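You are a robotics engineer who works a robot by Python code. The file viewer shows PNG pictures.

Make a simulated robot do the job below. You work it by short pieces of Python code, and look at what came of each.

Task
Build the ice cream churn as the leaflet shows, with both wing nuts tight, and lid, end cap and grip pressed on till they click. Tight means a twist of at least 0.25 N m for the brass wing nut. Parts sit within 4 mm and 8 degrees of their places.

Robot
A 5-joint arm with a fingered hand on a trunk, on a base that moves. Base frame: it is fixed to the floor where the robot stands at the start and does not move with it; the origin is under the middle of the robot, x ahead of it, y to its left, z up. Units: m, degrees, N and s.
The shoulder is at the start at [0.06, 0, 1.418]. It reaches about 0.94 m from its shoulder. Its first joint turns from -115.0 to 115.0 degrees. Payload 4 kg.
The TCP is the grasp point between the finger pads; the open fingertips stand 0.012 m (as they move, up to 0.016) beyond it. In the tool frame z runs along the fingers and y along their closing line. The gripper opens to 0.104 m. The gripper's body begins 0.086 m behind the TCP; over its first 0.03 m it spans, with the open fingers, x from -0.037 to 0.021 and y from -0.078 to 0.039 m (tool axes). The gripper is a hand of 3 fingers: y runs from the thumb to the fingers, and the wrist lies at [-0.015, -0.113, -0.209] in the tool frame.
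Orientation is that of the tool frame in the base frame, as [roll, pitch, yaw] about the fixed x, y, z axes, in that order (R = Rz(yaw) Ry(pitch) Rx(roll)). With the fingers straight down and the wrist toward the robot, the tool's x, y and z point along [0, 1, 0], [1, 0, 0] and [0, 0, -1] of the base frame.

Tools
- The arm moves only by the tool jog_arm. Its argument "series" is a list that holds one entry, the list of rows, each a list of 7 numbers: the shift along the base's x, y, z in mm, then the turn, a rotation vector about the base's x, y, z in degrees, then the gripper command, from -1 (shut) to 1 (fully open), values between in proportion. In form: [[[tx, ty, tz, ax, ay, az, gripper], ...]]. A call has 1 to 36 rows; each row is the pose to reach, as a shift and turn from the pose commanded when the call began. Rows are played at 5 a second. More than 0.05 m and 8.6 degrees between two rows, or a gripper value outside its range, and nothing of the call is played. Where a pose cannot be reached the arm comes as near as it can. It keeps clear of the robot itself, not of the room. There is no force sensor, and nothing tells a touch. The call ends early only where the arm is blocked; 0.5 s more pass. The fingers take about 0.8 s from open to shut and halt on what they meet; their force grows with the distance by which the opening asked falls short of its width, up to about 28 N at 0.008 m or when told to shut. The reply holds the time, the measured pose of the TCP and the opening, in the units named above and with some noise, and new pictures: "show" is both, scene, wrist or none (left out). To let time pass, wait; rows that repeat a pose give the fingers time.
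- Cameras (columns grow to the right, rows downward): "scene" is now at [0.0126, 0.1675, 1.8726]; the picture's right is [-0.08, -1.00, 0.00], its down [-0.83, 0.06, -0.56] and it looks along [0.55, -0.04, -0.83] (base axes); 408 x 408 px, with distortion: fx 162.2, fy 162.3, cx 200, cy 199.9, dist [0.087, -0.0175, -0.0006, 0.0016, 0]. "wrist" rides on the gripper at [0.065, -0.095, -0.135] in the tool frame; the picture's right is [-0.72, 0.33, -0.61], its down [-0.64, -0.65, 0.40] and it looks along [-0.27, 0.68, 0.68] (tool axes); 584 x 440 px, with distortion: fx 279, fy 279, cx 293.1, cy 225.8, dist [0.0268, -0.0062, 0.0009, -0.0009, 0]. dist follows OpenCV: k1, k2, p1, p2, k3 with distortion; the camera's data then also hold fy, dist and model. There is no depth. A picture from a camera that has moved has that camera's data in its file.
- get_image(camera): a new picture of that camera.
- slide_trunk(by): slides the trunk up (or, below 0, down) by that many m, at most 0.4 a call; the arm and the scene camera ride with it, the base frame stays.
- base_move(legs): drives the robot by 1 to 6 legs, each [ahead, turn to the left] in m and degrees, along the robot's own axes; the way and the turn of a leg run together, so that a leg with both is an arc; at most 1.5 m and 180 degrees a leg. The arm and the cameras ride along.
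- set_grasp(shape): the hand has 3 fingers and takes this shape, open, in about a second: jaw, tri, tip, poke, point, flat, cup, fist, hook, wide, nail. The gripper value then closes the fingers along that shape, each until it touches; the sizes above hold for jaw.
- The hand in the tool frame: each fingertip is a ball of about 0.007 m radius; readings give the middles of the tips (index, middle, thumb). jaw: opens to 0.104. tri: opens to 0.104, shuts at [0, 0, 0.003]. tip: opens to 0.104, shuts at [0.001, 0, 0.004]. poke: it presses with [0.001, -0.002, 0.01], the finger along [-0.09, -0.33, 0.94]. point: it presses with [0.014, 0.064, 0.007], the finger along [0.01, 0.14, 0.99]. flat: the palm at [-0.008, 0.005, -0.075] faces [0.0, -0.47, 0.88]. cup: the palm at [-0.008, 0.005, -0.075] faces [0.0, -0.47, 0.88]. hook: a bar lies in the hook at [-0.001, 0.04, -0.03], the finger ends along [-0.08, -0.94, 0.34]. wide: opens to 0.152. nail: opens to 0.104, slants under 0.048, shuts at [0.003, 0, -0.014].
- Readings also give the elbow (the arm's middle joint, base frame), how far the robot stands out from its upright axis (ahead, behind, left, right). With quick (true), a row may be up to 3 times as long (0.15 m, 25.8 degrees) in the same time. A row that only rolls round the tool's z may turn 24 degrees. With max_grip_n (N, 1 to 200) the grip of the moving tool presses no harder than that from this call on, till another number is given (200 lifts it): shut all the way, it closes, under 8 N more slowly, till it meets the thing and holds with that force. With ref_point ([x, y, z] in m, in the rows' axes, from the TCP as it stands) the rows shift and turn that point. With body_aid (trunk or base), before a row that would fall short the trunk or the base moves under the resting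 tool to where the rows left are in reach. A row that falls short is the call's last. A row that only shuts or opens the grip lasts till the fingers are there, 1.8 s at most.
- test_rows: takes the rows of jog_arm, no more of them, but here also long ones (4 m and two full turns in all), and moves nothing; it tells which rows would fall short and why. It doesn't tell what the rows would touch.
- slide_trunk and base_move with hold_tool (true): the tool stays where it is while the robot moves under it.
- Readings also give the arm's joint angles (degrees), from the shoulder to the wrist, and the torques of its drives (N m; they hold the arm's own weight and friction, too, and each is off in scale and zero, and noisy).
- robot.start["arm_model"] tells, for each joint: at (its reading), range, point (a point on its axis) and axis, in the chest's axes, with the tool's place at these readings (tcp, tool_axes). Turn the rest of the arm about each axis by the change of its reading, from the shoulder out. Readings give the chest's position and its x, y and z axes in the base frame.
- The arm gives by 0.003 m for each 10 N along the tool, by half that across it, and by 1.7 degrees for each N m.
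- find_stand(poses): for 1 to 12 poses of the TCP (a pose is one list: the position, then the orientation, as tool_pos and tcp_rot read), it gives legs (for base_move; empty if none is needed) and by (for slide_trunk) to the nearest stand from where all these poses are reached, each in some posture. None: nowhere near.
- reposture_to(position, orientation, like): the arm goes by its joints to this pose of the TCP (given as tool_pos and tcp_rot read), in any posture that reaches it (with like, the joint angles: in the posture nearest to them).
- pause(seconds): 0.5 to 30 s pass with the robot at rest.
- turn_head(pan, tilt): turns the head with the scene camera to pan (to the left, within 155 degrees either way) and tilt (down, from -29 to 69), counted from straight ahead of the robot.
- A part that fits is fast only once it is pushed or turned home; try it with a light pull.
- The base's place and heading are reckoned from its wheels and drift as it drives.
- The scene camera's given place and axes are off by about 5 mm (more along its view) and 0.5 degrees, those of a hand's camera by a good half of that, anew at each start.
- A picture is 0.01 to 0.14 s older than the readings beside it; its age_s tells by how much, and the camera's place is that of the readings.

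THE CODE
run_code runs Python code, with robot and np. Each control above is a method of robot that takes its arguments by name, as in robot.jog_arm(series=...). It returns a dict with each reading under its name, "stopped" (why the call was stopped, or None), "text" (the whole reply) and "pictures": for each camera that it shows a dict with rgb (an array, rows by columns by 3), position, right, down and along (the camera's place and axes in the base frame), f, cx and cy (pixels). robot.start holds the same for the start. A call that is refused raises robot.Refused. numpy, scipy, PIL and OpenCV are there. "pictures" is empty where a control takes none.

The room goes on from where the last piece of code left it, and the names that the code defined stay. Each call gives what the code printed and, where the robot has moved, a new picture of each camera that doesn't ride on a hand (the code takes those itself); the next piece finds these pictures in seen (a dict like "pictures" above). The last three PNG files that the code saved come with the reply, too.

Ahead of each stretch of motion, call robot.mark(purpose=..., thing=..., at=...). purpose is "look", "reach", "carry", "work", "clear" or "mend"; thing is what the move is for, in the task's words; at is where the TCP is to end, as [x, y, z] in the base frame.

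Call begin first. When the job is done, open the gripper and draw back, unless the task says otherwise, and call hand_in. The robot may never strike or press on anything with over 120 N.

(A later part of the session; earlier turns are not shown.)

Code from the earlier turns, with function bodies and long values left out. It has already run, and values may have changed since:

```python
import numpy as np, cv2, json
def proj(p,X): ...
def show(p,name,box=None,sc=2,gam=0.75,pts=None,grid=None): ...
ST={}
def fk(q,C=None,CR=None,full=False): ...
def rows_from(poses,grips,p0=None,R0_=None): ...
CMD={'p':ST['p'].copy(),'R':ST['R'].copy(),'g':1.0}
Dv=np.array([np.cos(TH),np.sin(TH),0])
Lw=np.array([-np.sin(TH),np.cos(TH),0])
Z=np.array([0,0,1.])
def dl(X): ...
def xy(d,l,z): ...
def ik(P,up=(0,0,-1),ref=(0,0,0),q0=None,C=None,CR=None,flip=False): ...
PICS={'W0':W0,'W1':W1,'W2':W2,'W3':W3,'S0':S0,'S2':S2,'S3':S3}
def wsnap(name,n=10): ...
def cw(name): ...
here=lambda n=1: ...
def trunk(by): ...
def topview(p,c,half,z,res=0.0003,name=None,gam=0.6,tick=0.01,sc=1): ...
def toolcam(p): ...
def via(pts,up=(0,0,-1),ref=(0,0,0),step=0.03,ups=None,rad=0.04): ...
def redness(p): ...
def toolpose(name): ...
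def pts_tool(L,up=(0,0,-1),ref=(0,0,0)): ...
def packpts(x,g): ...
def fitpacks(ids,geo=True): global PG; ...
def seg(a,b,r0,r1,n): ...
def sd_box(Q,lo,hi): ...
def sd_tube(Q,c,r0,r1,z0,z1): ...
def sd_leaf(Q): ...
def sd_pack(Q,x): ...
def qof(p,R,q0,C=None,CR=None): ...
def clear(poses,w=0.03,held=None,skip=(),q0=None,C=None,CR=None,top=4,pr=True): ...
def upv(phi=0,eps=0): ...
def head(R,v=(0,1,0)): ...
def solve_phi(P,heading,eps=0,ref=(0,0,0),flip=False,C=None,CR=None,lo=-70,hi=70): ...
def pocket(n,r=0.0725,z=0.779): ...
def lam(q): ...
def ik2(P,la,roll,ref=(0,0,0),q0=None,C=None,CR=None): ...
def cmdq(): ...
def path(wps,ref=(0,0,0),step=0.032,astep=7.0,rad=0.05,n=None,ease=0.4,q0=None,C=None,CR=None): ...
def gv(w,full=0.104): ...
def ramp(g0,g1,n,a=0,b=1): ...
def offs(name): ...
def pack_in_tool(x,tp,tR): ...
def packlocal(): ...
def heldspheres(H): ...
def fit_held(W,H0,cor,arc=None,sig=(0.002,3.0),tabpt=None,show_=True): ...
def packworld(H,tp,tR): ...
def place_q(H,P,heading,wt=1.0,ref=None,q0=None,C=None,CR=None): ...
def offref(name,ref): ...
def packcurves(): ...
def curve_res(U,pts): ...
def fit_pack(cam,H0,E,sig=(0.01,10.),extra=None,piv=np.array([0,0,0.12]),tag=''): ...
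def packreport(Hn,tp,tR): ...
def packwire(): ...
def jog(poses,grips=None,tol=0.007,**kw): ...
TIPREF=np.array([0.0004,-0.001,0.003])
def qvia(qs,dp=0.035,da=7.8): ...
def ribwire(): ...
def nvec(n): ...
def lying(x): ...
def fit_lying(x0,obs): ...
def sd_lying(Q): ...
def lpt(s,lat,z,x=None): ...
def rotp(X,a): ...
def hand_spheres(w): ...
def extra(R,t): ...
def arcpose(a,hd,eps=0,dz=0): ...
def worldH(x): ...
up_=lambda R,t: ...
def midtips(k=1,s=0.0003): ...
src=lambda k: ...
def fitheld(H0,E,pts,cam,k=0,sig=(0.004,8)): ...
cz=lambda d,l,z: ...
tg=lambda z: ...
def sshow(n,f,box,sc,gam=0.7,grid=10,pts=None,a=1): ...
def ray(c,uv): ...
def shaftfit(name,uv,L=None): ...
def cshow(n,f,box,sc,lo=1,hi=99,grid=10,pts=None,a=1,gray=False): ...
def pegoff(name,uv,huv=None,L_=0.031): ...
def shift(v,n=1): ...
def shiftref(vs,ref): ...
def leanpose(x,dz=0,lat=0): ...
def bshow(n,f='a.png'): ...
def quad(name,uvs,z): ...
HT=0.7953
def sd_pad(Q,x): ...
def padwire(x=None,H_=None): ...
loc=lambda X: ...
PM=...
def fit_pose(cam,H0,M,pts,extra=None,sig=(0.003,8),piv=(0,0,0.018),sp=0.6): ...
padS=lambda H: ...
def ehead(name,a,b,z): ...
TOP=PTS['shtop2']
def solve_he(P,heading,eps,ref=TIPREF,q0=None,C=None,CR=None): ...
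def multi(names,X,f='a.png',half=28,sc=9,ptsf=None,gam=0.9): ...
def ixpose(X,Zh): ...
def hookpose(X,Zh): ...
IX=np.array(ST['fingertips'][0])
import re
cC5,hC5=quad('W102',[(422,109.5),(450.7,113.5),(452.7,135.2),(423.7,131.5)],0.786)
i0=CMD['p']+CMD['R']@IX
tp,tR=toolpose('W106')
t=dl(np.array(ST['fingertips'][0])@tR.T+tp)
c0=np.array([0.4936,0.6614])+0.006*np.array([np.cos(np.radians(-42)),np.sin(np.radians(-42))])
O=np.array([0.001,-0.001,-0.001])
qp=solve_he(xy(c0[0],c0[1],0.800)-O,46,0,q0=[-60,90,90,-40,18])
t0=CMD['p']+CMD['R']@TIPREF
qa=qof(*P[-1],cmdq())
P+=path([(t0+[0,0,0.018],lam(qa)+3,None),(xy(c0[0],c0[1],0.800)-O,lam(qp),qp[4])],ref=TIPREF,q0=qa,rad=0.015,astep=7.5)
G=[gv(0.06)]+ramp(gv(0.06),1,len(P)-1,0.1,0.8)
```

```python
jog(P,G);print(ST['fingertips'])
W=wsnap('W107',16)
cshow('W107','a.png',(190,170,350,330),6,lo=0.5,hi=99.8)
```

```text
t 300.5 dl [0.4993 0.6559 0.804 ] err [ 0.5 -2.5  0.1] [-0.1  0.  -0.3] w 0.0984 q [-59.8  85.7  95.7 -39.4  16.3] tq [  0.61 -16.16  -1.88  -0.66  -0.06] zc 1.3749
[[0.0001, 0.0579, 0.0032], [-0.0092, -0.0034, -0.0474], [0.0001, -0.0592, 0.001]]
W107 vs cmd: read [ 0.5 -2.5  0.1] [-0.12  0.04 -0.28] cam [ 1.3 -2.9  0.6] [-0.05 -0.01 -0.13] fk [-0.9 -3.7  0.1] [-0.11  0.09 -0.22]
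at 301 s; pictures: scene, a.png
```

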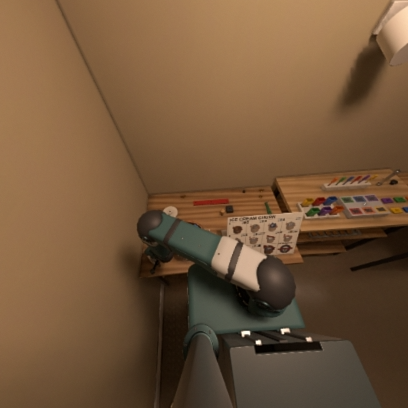

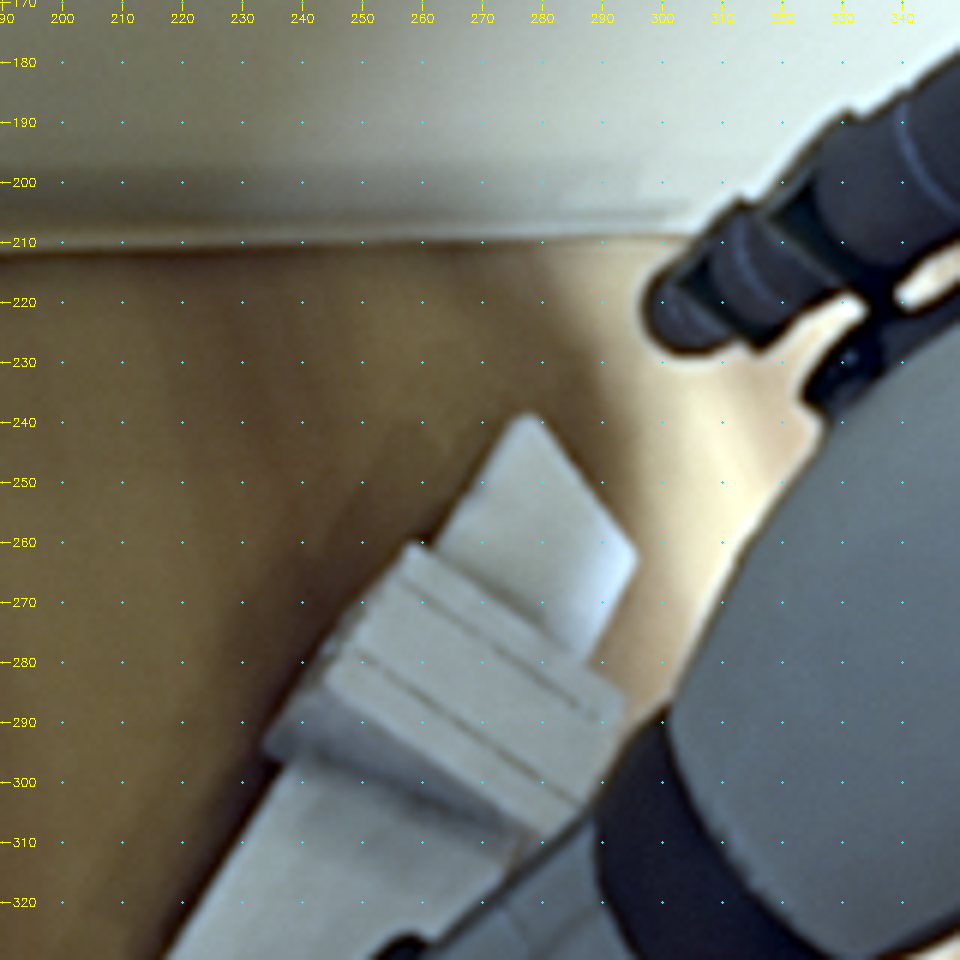

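```python
cC6,hC6=quad('W107',[(258.3,259.7),(294.5,284.8),(280.3,310),(243.3,282.7)],0.786)
print(ehead('W107',(277.5,237.5),(262,262),0.782),ehead('W107',(296.3,262.5),(287,280),0.771),ehead('W107',(237,297),(217,330),0.770))
tp,tR=toolpose('W107');print(dl(np.array(ST['fingertips'])@tR.T+tp),head(tR))
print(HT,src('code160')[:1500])
```

```text
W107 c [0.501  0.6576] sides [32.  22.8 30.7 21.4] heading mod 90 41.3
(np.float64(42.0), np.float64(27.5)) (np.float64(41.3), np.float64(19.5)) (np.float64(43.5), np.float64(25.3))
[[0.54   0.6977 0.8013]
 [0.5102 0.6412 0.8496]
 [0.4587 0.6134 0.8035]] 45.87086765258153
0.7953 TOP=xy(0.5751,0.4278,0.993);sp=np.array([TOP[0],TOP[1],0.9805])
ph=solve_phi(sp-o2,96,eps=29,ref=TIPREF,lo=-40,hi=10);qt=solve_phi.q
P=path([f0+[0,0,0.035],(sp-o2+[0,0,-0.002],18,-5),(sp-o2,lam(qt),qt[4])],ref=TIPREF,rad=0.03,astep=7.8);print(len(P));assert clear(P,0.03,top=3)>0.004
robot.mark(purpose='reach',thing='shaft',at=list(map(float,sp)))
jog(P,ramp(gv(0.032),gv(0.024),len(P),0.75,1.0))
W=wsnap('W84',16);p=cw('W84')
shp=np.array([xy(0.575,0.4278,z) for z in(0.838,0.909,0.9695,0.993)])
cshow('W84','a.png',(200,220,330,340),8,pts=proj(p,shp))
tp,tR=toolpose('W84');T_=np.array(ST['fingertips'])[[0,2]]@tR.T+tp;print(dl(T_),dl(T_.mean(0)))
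at 301 s; pictures: none, as the robot has not moved
```

```python
T=TOP.copy()
def pq(z,ph,dd=0): 
    q,e=ik(np.array([T[0],T[1],z])+dd*Dv,upv(ph,0),TIPREF,q0=[-39,80,130,-100,-75]);return q,e
for z in(1.025,0.99,0.96):
    print(z,[(ph,pq(z,ph)[0][[1,2,3]].round(0).tolist(),round(pq(z,ph)[1],3)) for ph in(-66,-69,-72,-75)])
q1,_=pq(1.025,-69);q2,_=pq(0.96,-69)
t0=CMD['p']+CMD['R']@TIPREF
P=path([(t0+[0,0,0.14],42,0),(xy(0.53,0.58,1.04),58,-45),(xy(0.574,0.47,1.045),lam(q1),q1[4]),(np.array([T[0],T[1],1.025]),lam(q1),q1[4]),(np.array([T[0],T[1],0.96]),lam(q2),q2[4])],ref=TIPREF,rad=0.06)
print(len(P));clear(P,0.085,skip=('shaft',));print(robot.test_rows(series=[rows_from(P,1)])['text'][:600])
```

```text
1.025 [(-66, [74.0, 143.0, -108.0], np.float64(0.0)), (-69, [76.0, 141.0, -111.0], np.float64(0.0)), (-72, [79.0, 140.0, -115.0], np.float64(0.0)), (-75, [79.0, 140.0, -115.0], np.float64(0.036))]
0.99 [(-66, [80.0, 137.0, -109.0], np.float64(0.0)), (-69, [83.0, 136.0, -112.0], np.float64(0.0)), (-72, [85.0, 134.0, -115.0], np.float64(0.0)), (-75, [85.0, 134.0, -115.0], np.float64(0.039))]
0.96 [(-66, [86.0, 132.0, -109.0], np.float64(0.0)), (-69, [88.0, 131.0, -112.0], np.float64(0.0)), (-72, [90.0, 129.0, -115.0], np.float64(0.0)), (-75, [90.0, 129.0, -115.0], np.float64(0.033))]
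19
clear: [('pack1', 20, 18, [0.002, 0.054, -0.022]), ('pack4', 22, 18, [0.0, -0.053, -0.023]), ('wall', 31, 3, [0.003, 0.057, -0.035]), ('can', 32, 18, [0.001, 0.052, -0.01])]
would fall short: row 12, 13, 14, 15, 16, 17, 18, 19 (row 12: the arm would meet the robot's body; short by 0.025 m and 8.0 degrees; another posture of the arm reaches the last pose; with body_aid the robot looks for a place from which the rows are in reach)
fingertips at the last pose, as now bent (base frame): [[0.678, 0.325, 0.959], [0.621, 0.277, 0.985], [0.647, 0.212, 0.959]]
at 301 s; pictures: scene
```

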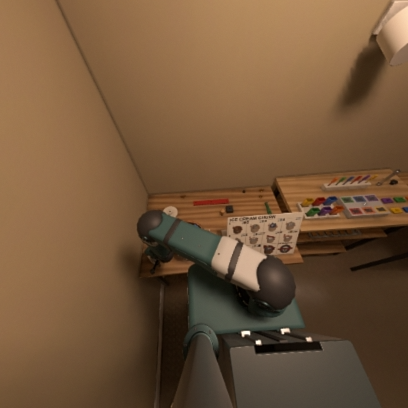

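```python
def probe(qs,pr=True):
    "joint-space rows through the listed joint vectors; returns test text"
    q=cmdq();L=[q]+[np.array(x,float) for x in qs];S=np.r_[0,np.cumsum([np.abs(b-a).max() for a,b in zip(L,L[1:])])]
    n=int(min(36,np.ceil(S[-1]/4)));ts=np.linspace(0,S[-1],n+1)[1:]
    Q=[np.array([np.interp(t,S,[x[j] for x in L]) for j in range(5)]) for t in ts]
    t=robot.test_rows(series=[rows_from([fk(x) for x in Q],1)])['text']
    if t.startswith('every'): return 'OK'
    k=int(re.search(r'row (\d+)',t).group(1));w=dl(fk(Q[k-1],full=True)[2][3])-dl(ST['C'])
    return 'fail row %d/%d q=%s wrist-chest %s %s'%(k,n,Q[k-1].round(0),w.round(3),re.search(r'\(row \d+: ([^;]*)',t).group(1))
for dzt in(0.0,0.05,0.08,0.10):
  for back in(0,0.04,0.08):
    for ph in(-69,):
        qs=[ik(np.array([T[0],T[1],z-dzt])+dd*Dv+back*Dv,upv(ph,0),TIPREF,q0=[-39,80,130,-100,-75])[0] for z,dd in((0.96,0.1),(0.96,0),(1.025,0))]
        print(dzt,back,ph,qs[1].round(0),probe(qs))
```

```text
0.0 0 -69 [ -40.   88.  131. -112.  -77.] OK
0.0 0.04 -69 [ -36.   84.  128. -106.  -77.] OK
0.0 0.08 -69 [-33.  82. 124. -99. -77.] OK
0.05 0 -69 [ -40.   95.  122. -110.  -77.] OK
0.05 0.04 -69 [ -36.   93.  119. -105.  -77.] OK
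0.05 0.08 -69 [-33.  90. 115. -99. -77.] OK
0.08 0 -69 [ -40.  100.  116. -109.  -77.] OK
0.08 0.04 -69 [ -36.   97.  113. -104.  -77.] OK
0.08 0.08 -69 [-33.  95. 110. -98. -77.] OK
0.1 0 -69 [ -40.  103.  112. -108.  -77.] OK
0.1 0.04 -69 [ -36.  100.  109. -103.  -77.] OK
0.1 0.08 -69 [-33.  98. 106. -98. -77.] OK
at 301 s; pictures: scene
```

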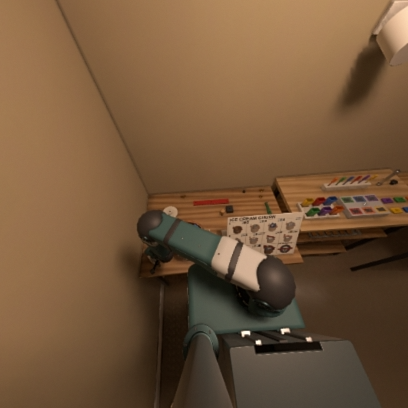

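```python
for z in(1.03,1.04,1.05):
    qs=[ik(np.array([T[0],T[1],z_])+dd*Dv,upv(-69,0),TIPREF,q0=[-39,80,130,-100,-75])[0] for z_,dd in((0.96,0.1),(0.96,0),(z,0))];print(z,probe(qs))
tips=np.array(ST['fingertips']);REF=np.array([0.0001,-0.0006,0.0025])
O=offref('W107',REF);print(O)
O[2]=-0.0003
qg=solve_he(xy(cC6[0],cC6[1],0.7752)-O,41.8,-0.5,REF,q0=cmdq());print(qg)
P=path([(xy(cC6[0],cC6[1],0.792)-O,lam(qg),qg[4]),(xy(cC6[0],cC6[1],0.7752)-O,lam(qg),qg[4])],ref=REF,n=3,rad=0.008);clear(P,0.104)
jog(P,1.0);print(ST['fingertips'])
W=wsnap('W108',12)
tp,tR=toolpose('W108');t=dl(np.array(ST['fingertips'])@tR.T+tp);print(t,(t[0]+t[2])/2)
cshow('W108','a.png',(190,180,350,360),6,lo=0.5,hi=99.8)
```

```text
1.03 OK
1.04 OK
1.05 fail row 32/32 q=[ -40.   72.  145. -110.  -77.] wrist-chest [ 0.177  0.093 -0.234] the arm would meet the robot's body
[ 0.0013 -0.0029  0.0006]
[-59.6814  90.8816  90.3207 -40.6802  21.2291]
clear: [('table', 14, 2, [0.0, -0.059, -0.01]), ('bucket', 27, 2, [-0.015, -0.092, -0.181]), ('wall', 35, 0, [0.003, 0.062, -0.035]), ('lugs', 37, 2, [-0.014, -0.045, -0.139])]
t 301.5 dl [0.5    0.6578 0.7755] err [-0.5 -2.2 -2.4] [-0.1 -0.  -0.1] w 0.0984 q [-59.5  91.1  90.5 -41.   21.1] tq [  0.8  -16.98  -1.55  -0.66  -0.08] zc 1.3749
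[[0.0001, 0.0579, 0.0032], [-0.0092, -0.0034, -0.0474], [0.0001, -0.0592, 0.001]]
W108 vs cmd: read [-0.5 -2.2 -2.4] [-0.1  -0.04 -0.12] cam [ 0.9 -2.2 -2.5] [-0.14 -0.22 -0.13] fk [-0.9 -3.1 -1.7] [-0.12 -0.   -0.08]
[[0.5441 0.6972 0.773 ]
 [0.5116 0.6408 0.8195]
 [0.457  0.619  0.7738]] [0.5005 0.6581 0.7734]
at 302 s; pictures: scene, a.png
```

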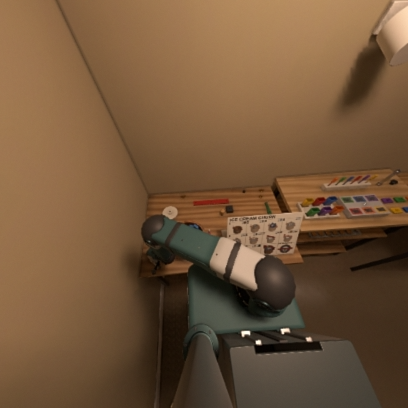

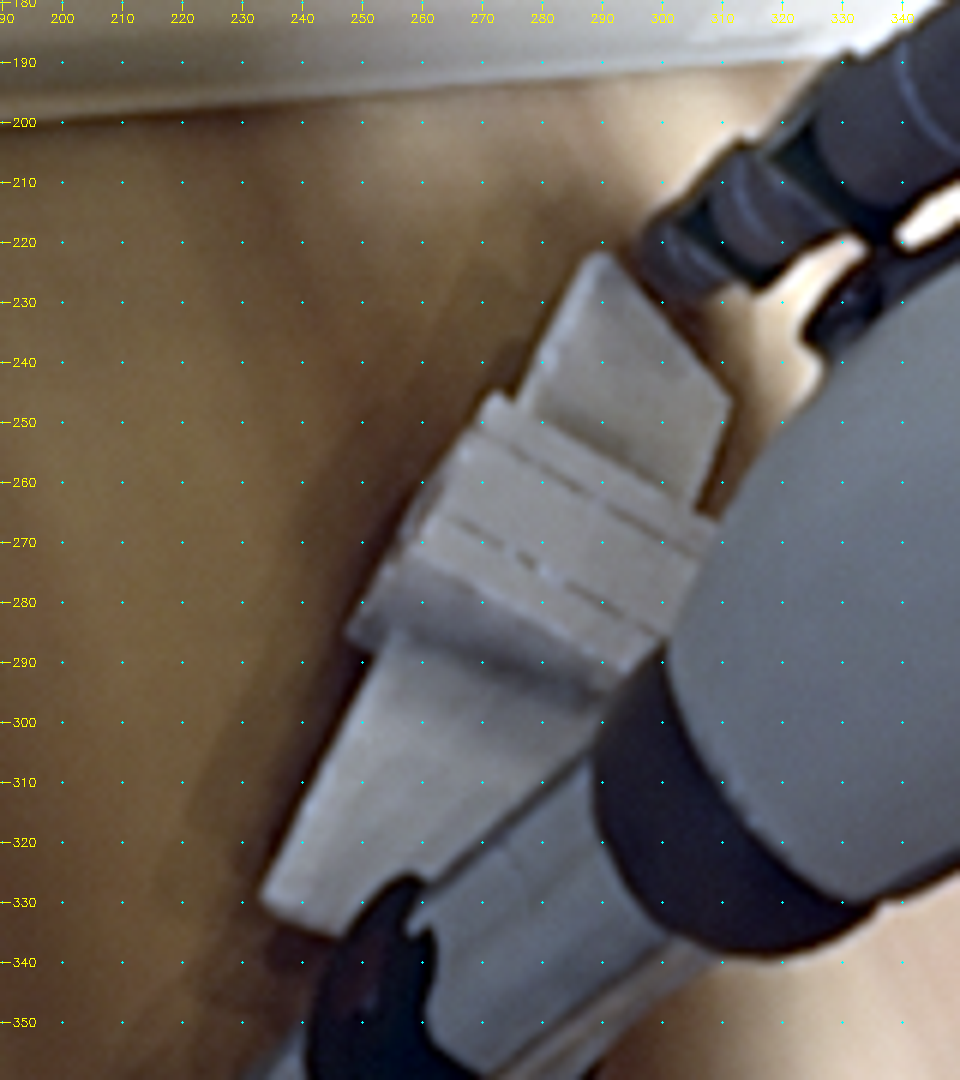

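```python
jog(here(1),-1.0,max_grip_n=4);print(ST['fingertips'])
W=wsnap('W109',12)
tp,tR=toolpose('W109');t=dl(np.array(ST['fingertips'])@tR.T+tp);print(t,(t[0]+t[2])/2)
cshow('W109','a.png',(190,180,350,360),6,lo=0.5,hi=99.8)
```

```text
t 302.6 dl [0.5002 0.6577 0.7756] err [-0.4 -2.3 -2.3] [-0.1 -0.1 -0.1] w 0.0938 q [-59.5  91.1  90.5 -41.   21.1] tq [  0.43 -16.55  -1.68  -0.63  -0.06] zc 1.3749
[[0.0002, 0.0468, 0.0062], [-0.009, -0.0044, -0.0496], [-0.0001, -0.0502, 0.0035]]
W109 vs cmd: read [-0.4 -2.3 -2.3] [-0.05 -0.12 -0.14] cam [ 1.  -2.4 -2.4] [-0.14 -0.24 -0.11] fk [-1.  -3.2 -1.7] [-0.11 -0.   -0.08]
[[0.5354 0.6903 0.77  ]
 [0.5111 0.6397 0.8217]
 [0.4636 0.6251 0.7715]] [0.4995 0.6577 0.7708]
at 303 s; pictures: scene, a.png
```

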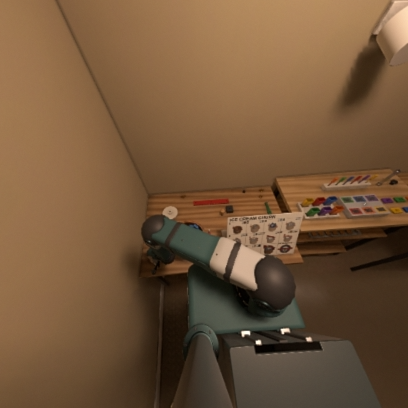

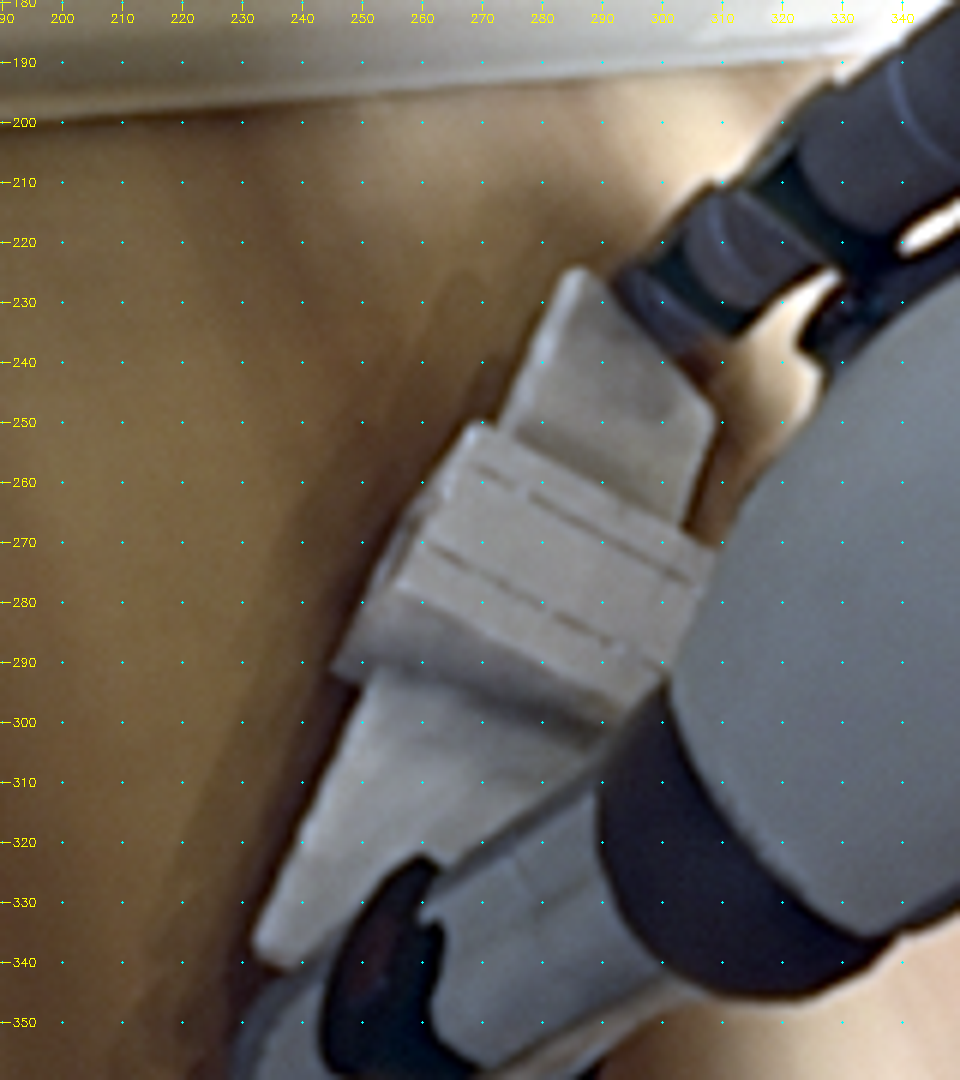

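```python
PM['bFR']=np.array([-0.0105,-0.0105,0.]);PM['bNR']=np.array([-0.0105,0.0105,0.])
def lying(c,h): 
    R=np.c_[nvec(h),-Z,nvec(h+90)];return R,xy(c[0],c[1],0.776)-0.01575*nvec(h+90)
Hw=fit_pose(cw('W109'),lying(cC6-0.003*np.array([0.75,0.66]),41.8),PM,dict(bt=(285.5,224),bb=(309,249.5),tFL=(269,249.5),tFR=(255,277),tNR=(244.5,291),bt2=(231.5,338)),piv=(0,0,0.01575),sig=(0.002,2))
tp,tR=toolpose('W109');HC=(tR.T@Hw[0],tR.T@(Hw[1]-tp));cen=HC[1]+HC[0][:,2]*0.01575;print(cen,HC[0].round(3))
REF=np.array([cen[0],cen[1],0.0005])
c=CMD['p']+CMD['R']@REF
P=[];q=cmdq()
for hd in(38,34.5,31.5):
    q=solve_he(c,hd,-0.5,REF,q0=q);P.append(fk(q))
print(q,np.degrees(np.arcsin(P[-1][1][2,0])),np.degrees(np.arcsin(CMD['R'][2,0])))
P+=path([c+[0,0,0.035]],ref=REF,q0=q,n=3,ease=0.8)
clear(P,0.085)
robot.mark(purpose='carry',thing='paddle',at=list(map(float,[T[0],T[1],0.96])))
jog(P,-1.0);print(ST['fingertips'])
W=wsnap('W110',12)
cshow('W110','a.png',(190,180,350,360),6,lo=0.5,hi=99.8)
```

```text
fit [-1.  -0.1 -0.2] [-3.1 -2.3  1.5] sd [0.6 0.2 0.9] [0.8 0.6 0.3] rms 1.53
[ 0.0006 -0.0045 -0.0003] [[ 0.028 -0.291  0.956]
 [ 1.     0.001 -0.029]
 [ 0.007  0.957  0.291]]
[-58.9722  92.7955  90.8404 -46.4078  33.8299] 22.205301056542673 13.301793060923494
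clear: [('table', 14, 2, [0.0, -0.051, -0.01]), ('bucket', 14, 2, [-0.015, -0.092, -0.181]), ('lugs', 28, 2, [-0.012, -0.02, -0.125]), ('pack1', 29, 2, [-0.015, -0.113, -0.209])]
t 304.2 dl [0.5027 0.6589 0.8108] err [ 2.2 -1.  -2. ] [ 0.  -0.1 -0.3] w 0.0916 q [-58.7  87.1  97.2 -47.2  33.7] tq [  0.28 -15.79  -1.7   -0.61  -0.07] zc 1.3748
[[0.0001, 0.0485, 0.0052], [-0.0089, -0.0044, -0.0553], [0.0007, -0.0497, 0.0042]]
W110 vs cmd: read [ 2.2 -1.  -2. ] [ 0.01 -0.06 -0.33] cam [ 3.  -0.4 -1.2] [ 0.04 -0.2  -0.14] fk [ 1.8 -1.7 -1.2] [ 0.02 -0.16 -0.18]
at 304 s; pictures: scene, a.png
```

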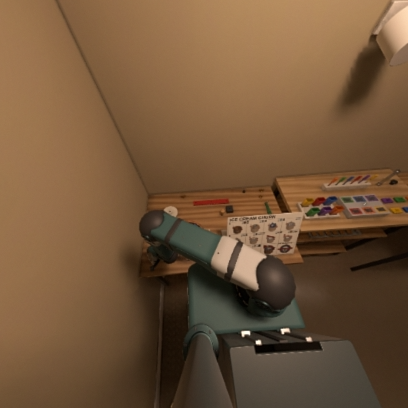

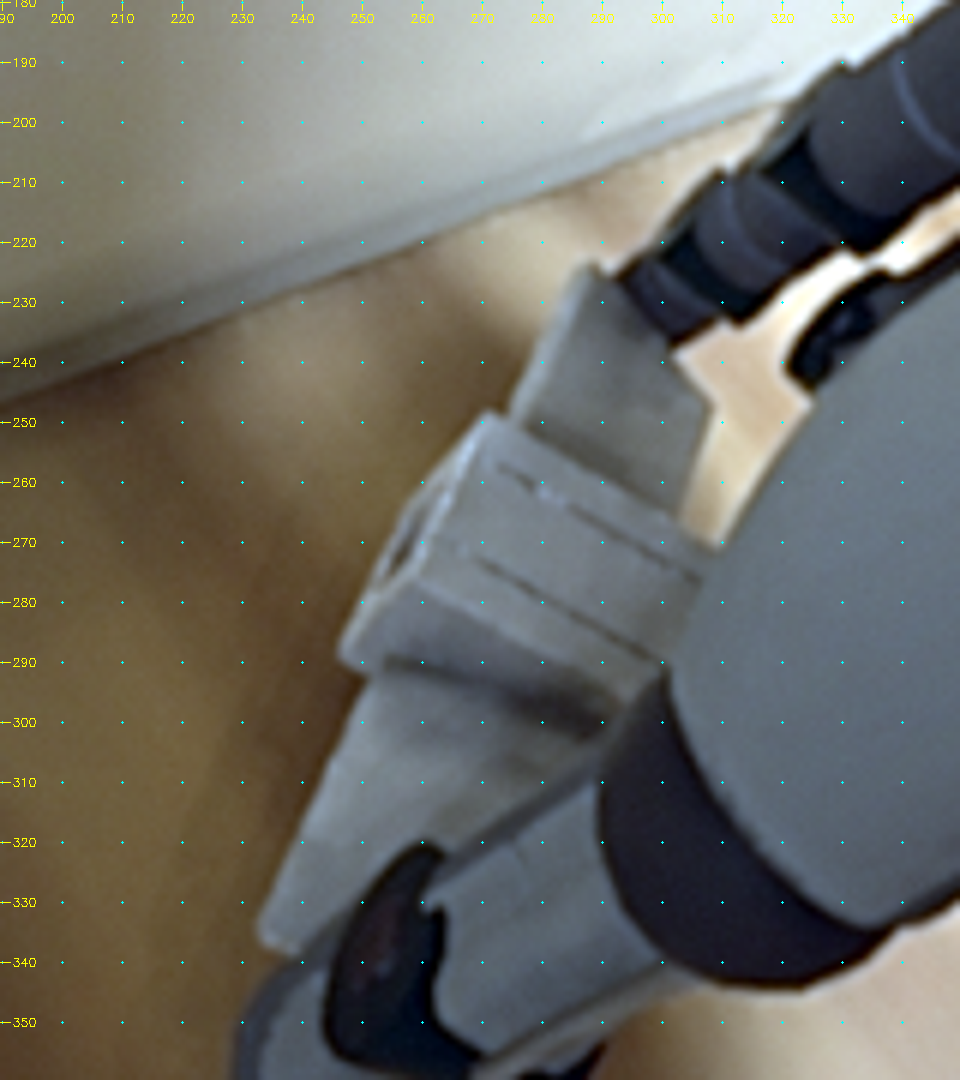

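```python
tc=toolcam(PICS['W110'])
HC=fit_pose(tc,HC,PM,dict(bt=(288,222.5),bb=(308.5,247.5),tFL=(271,248),tFR=(258.5,276.5),tNR=(246,289),bt2=(232.5,336)),piv=(0,0,0.01575),sig=(0.002,8))
cen=HC[1]+HC[0][:,2]*0.01575;print(cen,HC[0].round(3))
def flipH(H): return H[0]@np.diag([1,-1,-1]),H[1]+H[0][:,2]*0.0315
HU=flipH(HC)
q1=place_q(HU,np.array([T[0],T[1],1.006])+0.03*Dv,None,q0=[-39,80,130,-100,-75]);print(lam(q1),head(fk(q1)[1]@HU[0],(1,0,0)))
c=CMD['p']+CMD['R']@HU[1]
P=path([(c+[0,0,0.10]+0.02*Dv,42,0),(xy(0.58,0.60,1.0),54,-48),(xy(0.61,0.50,1.018),lam(q1)-2,q1[4]+3),(np.array([T[0],T[1],1.006])+0.03*Dv,lam(q1),q1[4])],ref=HU[1],rad=0.07,step=0.035,astep=7.5)
print(len(P));clear(P,0.085,held=padS(HU),top=6);print(robot.test_rows(series=[rows_from(P,1)])['text'][:300])
```

```text
fit [-0.4  1.2 -0.1] [-0.9  3.4 -0.7] sd [0.4 0.6 0.9] [0.7 0.9 0.4] rms 1.22
[ 0.0002 -0.0033 -0.0004] [[ 0.039 -0.234  0.971]
 [ 0.999  0.019 -0.036]
 [-0.01   0.972  0.235]]
place [ -37.2   80.2  134.4 -114.8  -80.1] tilt [0.2 0.1] yaw err 0.0 pos [0. 0. 0.]
80.22738163679693 89.16830967551222
Traceback (most recent call last):
  File "code209", line 8, in <module>
    P=path([(c+[0,0,0.10]+0.02*Dv,42,0),(xy(0.58,0.60,1.0),54,-48),(xy(0.61,0.50,1.018),lam(q1)-2,q1[4]+3),(np.array([T[0],T[1],1.006])+0.03*Dv,lam(q1),q1[4])],ref=HU[1],rad=0.07,step=0.035,astep=7.5)
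  File "code33", line 29, in path
    qq,e=ik2(X[:3],X[3]/k,X[4]/k,ref,qq,C,CR);assert e<3e-4,('ik',e,qq,dl(X[:3]));out.append(fk(qq,C,CR))
                                                     ^^^^^^
AssertionError: ('ik', np.float64(0.0008000148248184053), array([ -37.229 ,   80.2159,  134.3568, -114.8   ,  -80.0714]), array([0.6041, 0.4277, 1.006 ]))
at 304 s; pictures: none, as the robot has not moved
```

```python
tgt=np.array([T[0],T[1],1.006])+0.03*Dv
q1,e=ik(tgt,upv(-71,0),HU[1],q0=[-39,80,130,-100,-75]);print(q1,e,lam(q1));print(packworld(HU,*fk(q1)))
P=path([(c+[0,0,0.10]+0.02*Dv,42,0),(xy(0.58,0.60,1.0),54,-48),(xy(0.61,0.50,1.015),lam(q1)-2,q1[4]+3),(tgt,lam(q1),q1[4])],ref=HU[1],rad=0.07,step=0.035,astep=7.5)
print(len(P));cl=clear(P,0.085,held=padS(HU),top=6);print(robot.test_rows(series=[rows_from(P,1)])['text'][:300])
```

```text
[ -37.0592   75.5935  136.9518 -107.4766  -78.2796] 2.3959777067999414e-08 74.93133086500377
(array([0.6041, 0.4277, 1.006 ]), np.float64(88.70645966215), (np.float64(5.486522655603658), np.float64(1.7927304229051375)))
18
clear: [('studL', 9, 10, [-0.0, -0.033, 0.0]), ('shaft', 23, 17, [0.001, -0.003, -0.0]), ('wall', 29, 4, [0.003, 0.057, -0.035]), ('lugs', 37, 0, [-0.012, -0.02, -0.125]), ('bucket', 42, 0, [-0.015, -0.07, -0.153]), ('table', 46, 0, [-0.0, -0.033, 0.0])]
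every row is in reach
fingertips at the last pose, as now bent (base frame): [[0.714, 0.309, 1.018], [0.647, 0.275, 1.046], [0.684, 0.216, 1.019]]
at 304 s; pictures: scene
```

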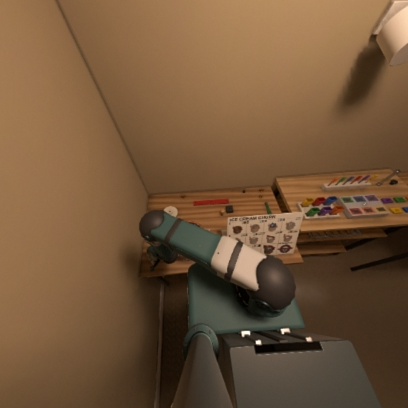

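```python
P=path([(c+[0,0,0.12]+0.02*Dv,42,0),(xy(0.575,0.635,1.03),53,-46),(xy(0.61,0.51,1.022),lam(q1)-3,q1[4]+4),(tgt,lam(q1),q1[4])],ref=HU[1],rad=0.07,step=0.035,astep=7.5)
print(len(P));cl=clear(P,0.085,held=padS(HU),top=6);assert cl>0.015
jog(P,-1.0);print(ST['fingertips'])
W=wsnap('W111',16)
shp=np.array([[T[0],T[1],z] for z in(0.909,0.9695,0.9958)])
show(PICS['W111'],'w.png',sc=2,gam=0.7)
cshow('W111','a.png',(190,180,370,370),6,lo=0.5,hi=99.8,pts=proj(cw('W111'),shp))
```

```text
18
clear: [('shaft', 23, 17, [0.001, -0.003, -0.0]), ('wall', 25, 5, [0.003, 0.057, -0.035]), ('lugs', 39, 0, [-0.012, -0.02, -0.125]), ('studL', 43, 11, [-0.0, -0.033, 0.0]), ('bucket', 44, 0, [-0.015, -0.07, -0.153]), ('table', 49, 0, [-0.0, -0.033, 0.0])]
t 309.0 dl [0.6073 0.4289 1.0209] err [ 0.4 -2.7 -0.8] [-0.1 -0.1 -0.4] w 0.0901 q [ -36.7   76.2  136.8 -108.   -78.3] tq [  0.86 -12.77   2.28  -0.88  -0.1 ] zc 1.3749
[[-0.0004, 0.0474, 0.0049], [-0.0089, -0.0044, -0.0553], [0.0007, -0.0497, 0.0042]]
W111 vs cmd: read [ 0.4 -2.7 -0.8] [-0.06 -0.08 -0.42] cam [ 0.1 -0.8 -1.4] [ 0.01 -0.14 -0.2 ] fk [-1.1 -3.2 -1.9] [ 0.01 -0.07 -0.35]
at 309 s; pictures: scene, w.png, a.png
```

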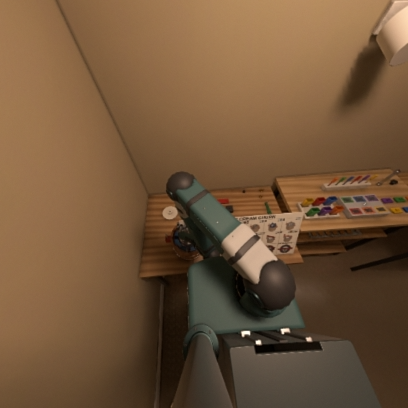

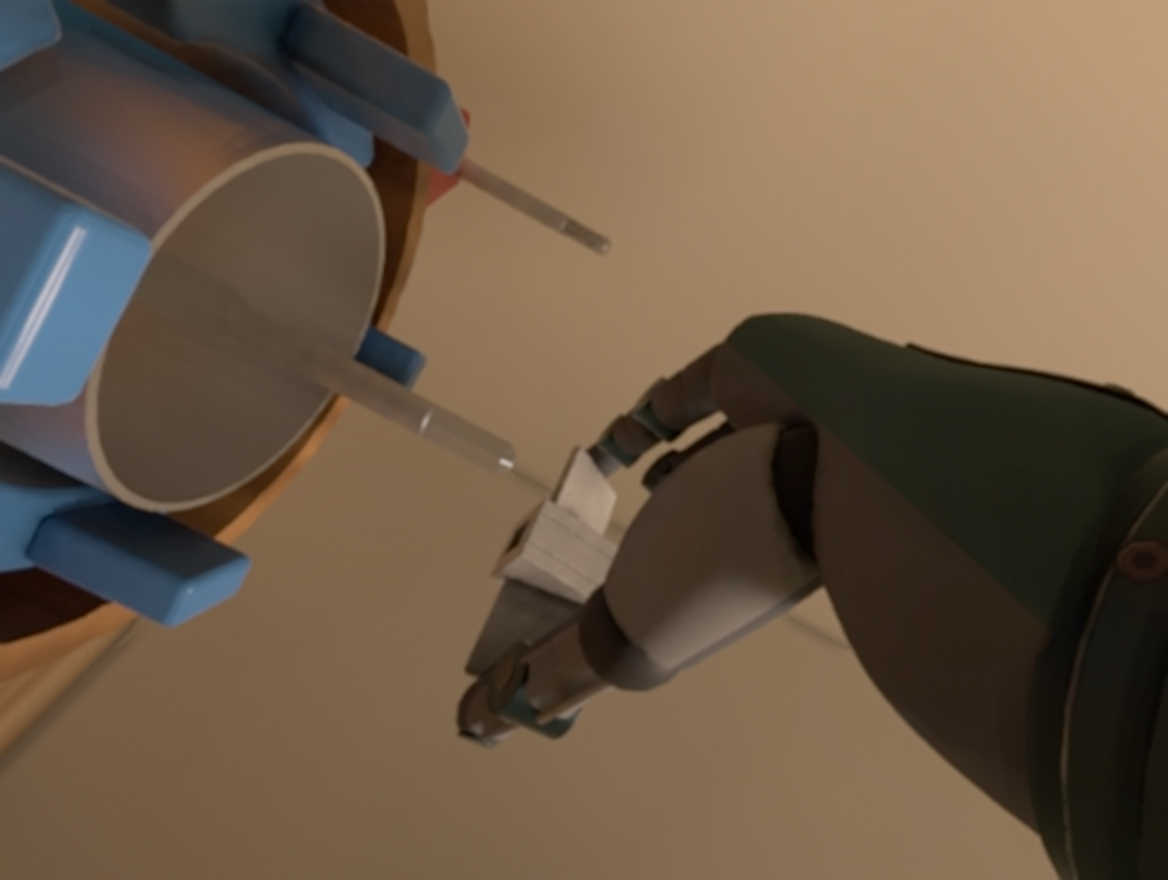

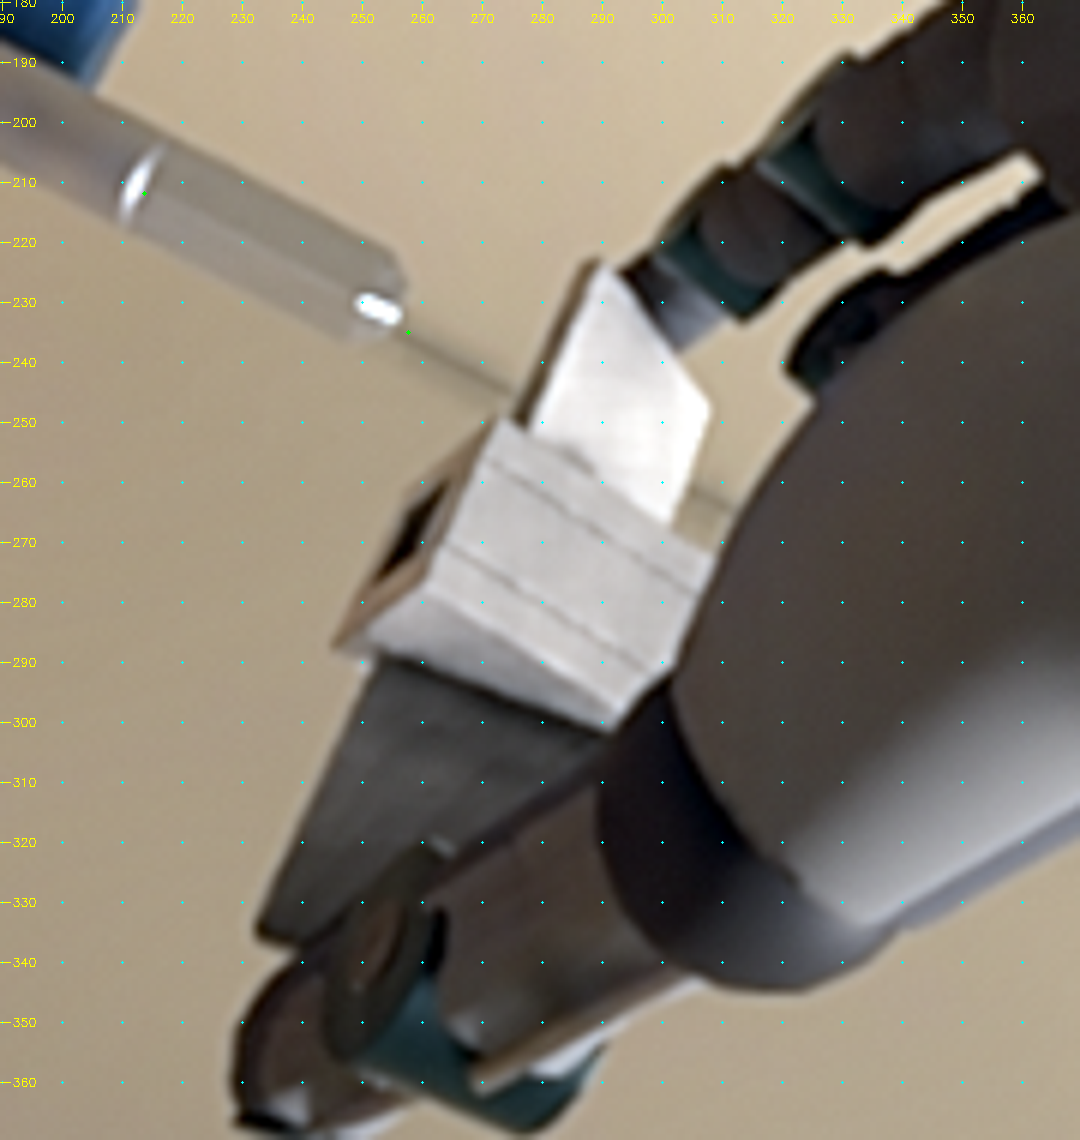

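```python
cshow('W111','a.png',(235,215,315,310),11,lo=0.5,hi=99.8,grid=5)
cshow('W111','b.png',(195,190,275,250),13,lo=0.5,hi=99.8,grid=5)
PM2={k:np.array(v,float) for k,v in PM.items()}
for k in PM2:
    if k[0]=='t' or k=='hole': PM2[k][2]=0.0313
    if k[0] in'tb' and len(k)==3 and k[1] in'NF': PM2[k][:2]*=0.01075/0.0105
tc=toolcam(PICS['W111'])
HC2=fit_pose(tc,HC,PM2,dict(bt=(288.5,222.5),bb=(308.3,247.5),tFL=(273,249),tFR=(260.3,277.5),tNR=(245,287.5),tNL=(258,260),hole=(258.5,268.7),bt2=(232.5,336.5)),piv=(0,0,0.01575),sig=(0.003,10))
cen=HC2[1]+HC2[0][:,2]*0.01575;print(cen,HC2[0].round(3))
print({k:proj(tc,HC2[0]@PM2[k]+HC2[1]).round(1) for k in PM2})
```

```text
fit [-0.9  0.4  1.4] [-1.5  6.2 -1.1] sd [0.4 0.6 0.9] [0.6 0.8 0.4] rms 1.06
[-0.0007 -0.0029  0.001 ] [[ 0.056 -0.127  0.99 ]
 [ 0.998  0.048 -0.05 ]
 [-0.042  0.991  0.129]]
{'bt': array([288.4, 221.4]), 'bb': array([307.1, 247.2]), 'tFL': array([273.3, 248.7]), 'tNL': array([258.8, 261.1]), 'tFR': array([260.1, 277.6]), 'tNR': array([245.7, 288.4]), 'bNL': array([296.3, 284.3]), 'bFL': array([313.5, 274.4]), 'hole': array([259.4, 268.7]), 'bt2': array([231.3, 336. ]), 'bb2': array([280. , 353.6]), 'bFR': array([304.3, 304.3]), 'bNR': array([286.5, 312.3])}
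at 309 s; pictures: a.png, b.png
```

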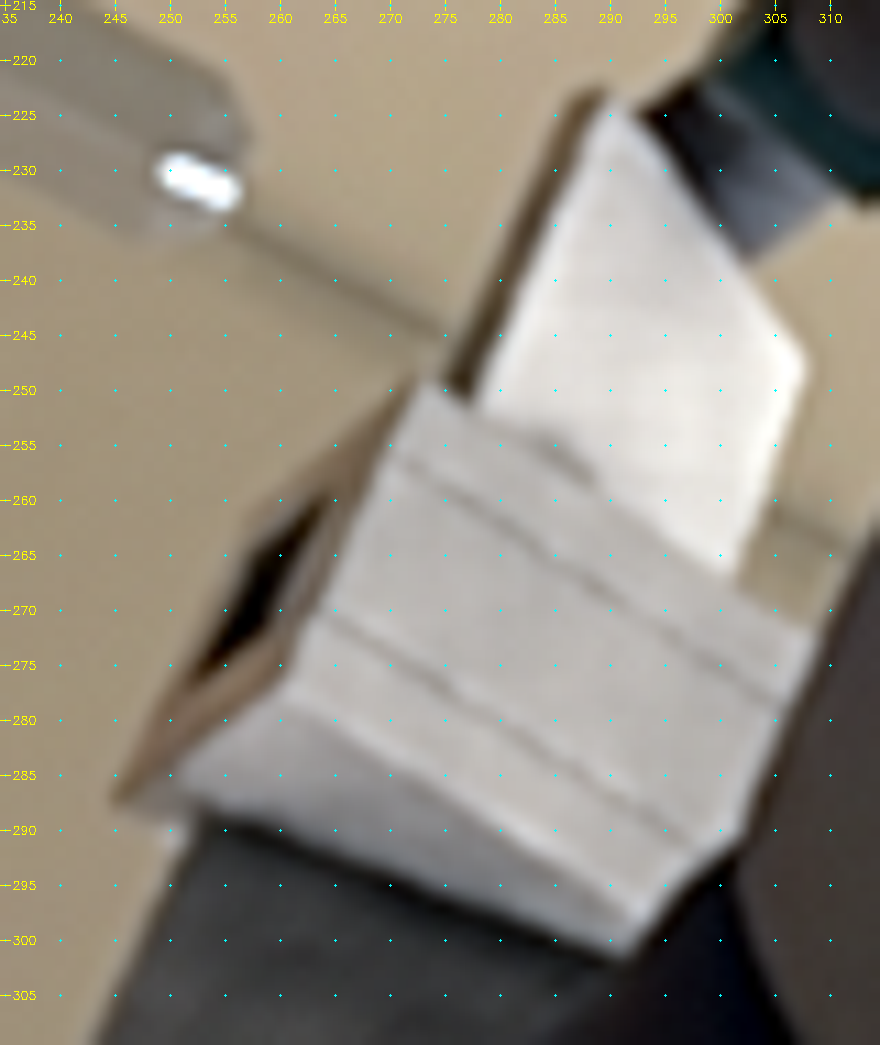

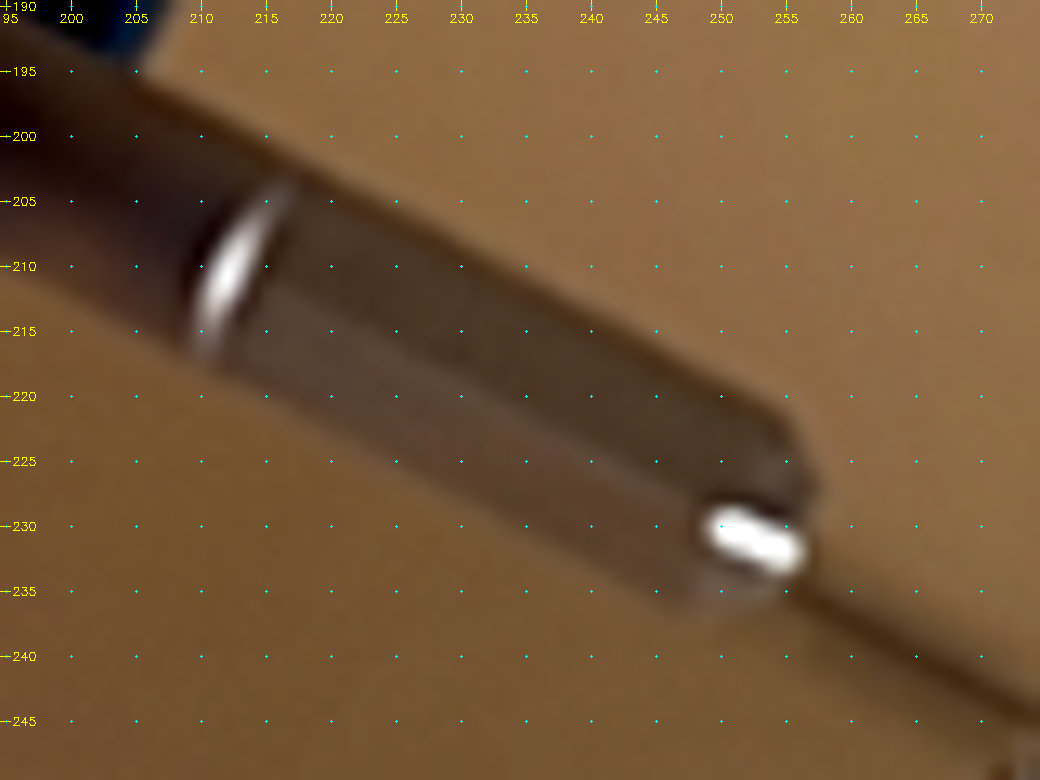

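```python
o,dv=ray(cw('W111'),(256,231.3));T2=o+dv*((TOP-o)@dv);print(dl(T2),dl(TOP))
HC2=fit_pose(tc,HC,PM2,dict(bt=(288.5,222.5),bb=(308.3,247.5),tFL=(273,248.5),tFR=(260.3,277.7),tNR=(244.7,288),tNL=(257.5,260.5),hole=(258.3,268.3),bt2=(232.5,336.5)),extra=lambda R,t:np.array([((t+R[:,2]*0.01575)[1]+0.0015)/0.001]),piv=(0,0,0.01575),sig=(0.003,10))
HU=(HC2[0]@np.diag([1,-1,-1]),HC2[1]+HC2[0][:,2]*0.0313);print(HU[1],HC2[1]+HC2[0][:,2]*0.01575)
O=offref('W111',HU[1]);print(O)
tgt=T2+[0,0,0.005]
q1,e=ik(tgt-O,upv(-72,0),HU[1],q0=cmdq());print(q1,e,packworld(HU,*fk(q1)))
c=CMD['p']+CMD['R']@HU[1]
P=path([(tgt-O+0.008*Dv+[0,0,0.003],lam(q1),q1[4]),(tgt-O,lam(q1),q1[4])],ref=HU[1],n=3,rad=0.005)
jog(P,-1.0);print(ST['fingertips'])
W=wsnap('W112',16)
cshow('W112','a.png',(205,215,315,320),10,lo=0.5,hi=99.8,grid=5,pts=proj(cw('W112'),[T2]))
tp,tR=toolpose('W112');print(packworld(HU,tp,tR))
```

```text
[0.5733 0.4287 0.9942] [0.5741 0.4277 0.9958]
fit [-0.9  0.5  1.5] [-1.3  6.1 -1.2] sd [0.3 0.5 0.8] [0.6 0.8 0.4] rms 1.09
[ 0.0147 -0.0036  0.0031] [-0.0007 -0.0028  0.0011]
[ 0.0002 -0.0008 -0.0014]
[ -40.145    80.0513  137.9886 -113.7573  -78.9306] 2.317929466371254e-09 (array([0.5729, 0.4294, 1.0006]), np.float64(93.77816942146447), (np.float64(10.33723799211191), np.float64(3.046887285287877)))
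t 310.1 dl [0.5746 0.4311 1.0133] err [-0.4 -1.8 -2.2] [-0.1 -0.1 -0.3] w 0.0901 q [ -39.8   80.6  137.7 -114.   -78.9] tq [  0.44 -12.85   2.65  -0.77  -0.08] zc 1.3749
[[-0.0004, 0.0474, 0.0049], [-0.0089, -0.0044, -0.0553], [0.0007, -0.0497, 0.0042]]
W112 vs cmd: read [-0.4 -1.8 -2.2] [-0.08 -0.08 -0.27] cam [ 1.4 -1.8 -1.2] [-0.06 -0.04 -0.28] fk [-0.2 -2.6 -2.5] [ 0.01  0.03 -0.35]
(array([0.5747, 0.428 , 0.9993]), np.float64(93.50031918854145), (np.float64(10.292940310472565), np.float64(3.040191139600425)))
at 310 s; pictures: scene, a.png
```

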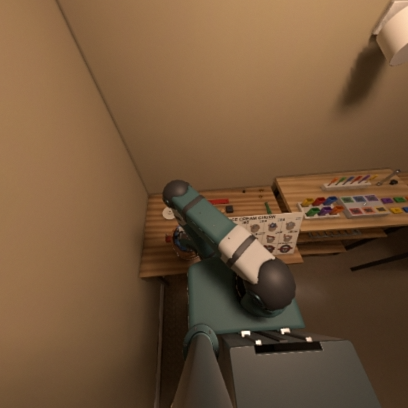

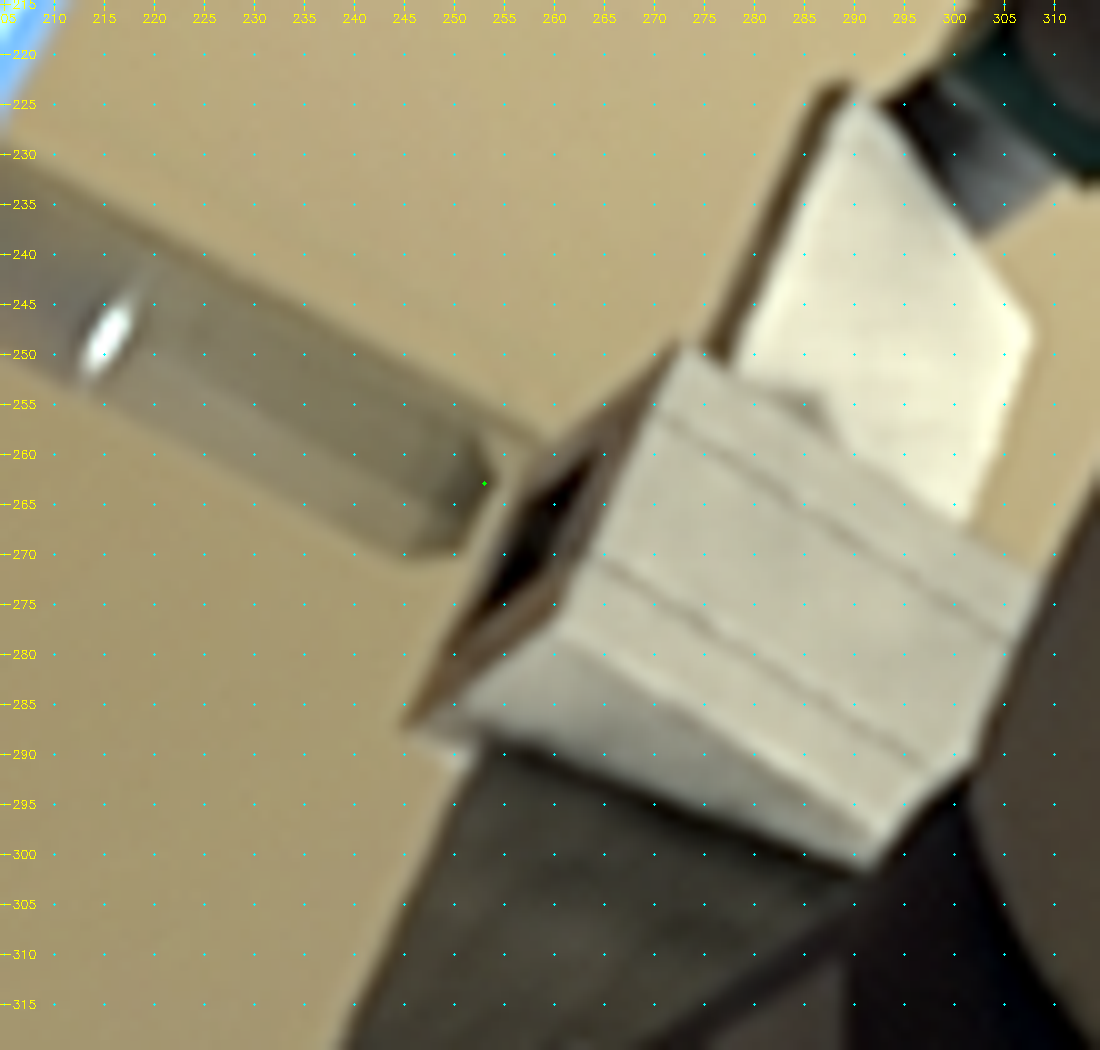

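```python
P=shiftref([[0,0,-0.004],[0,0,-0.009]-0.0003*Dv,[0,0,-0.014]-0.001*Dv],HU[1])
jog(P,-1.0);print(ST['fingertips'])
W=wsnap('W113',12)
cshow('W113','a.png',(205,215,315,320),10,lo=0.5,hi=99.8,grid=5)
```

```text
t 311.0 dl [0.5734 0.4321 1.0005] err [-0.3 -0.8 -1. ] [-0.1 -0.1 -0.4] w 0.0901 q [ -39.9   83.   135.5 -114.3  -78.9] tq [  0.07 -13.13   2.75  -0.87  -0.05] zc 1.3749
[[-0.0004, 0.0474, 0.0049], [-0.0089, -0.0044, -0.0553], [0.0007, -0.0497, 0.0042]]
W113 vs cmd: read [-0.3 -0.8 -1. ] [-0.08 -0.08 -0.36] cam [ 1.3 -2.4 -1.3] [-0.12 -0.01 -0.16] fk [ 0.1 -2.4 -1.8] [ 0.06 -0.06 -0.35]
at 311 s; pictures: scene, a.png
```

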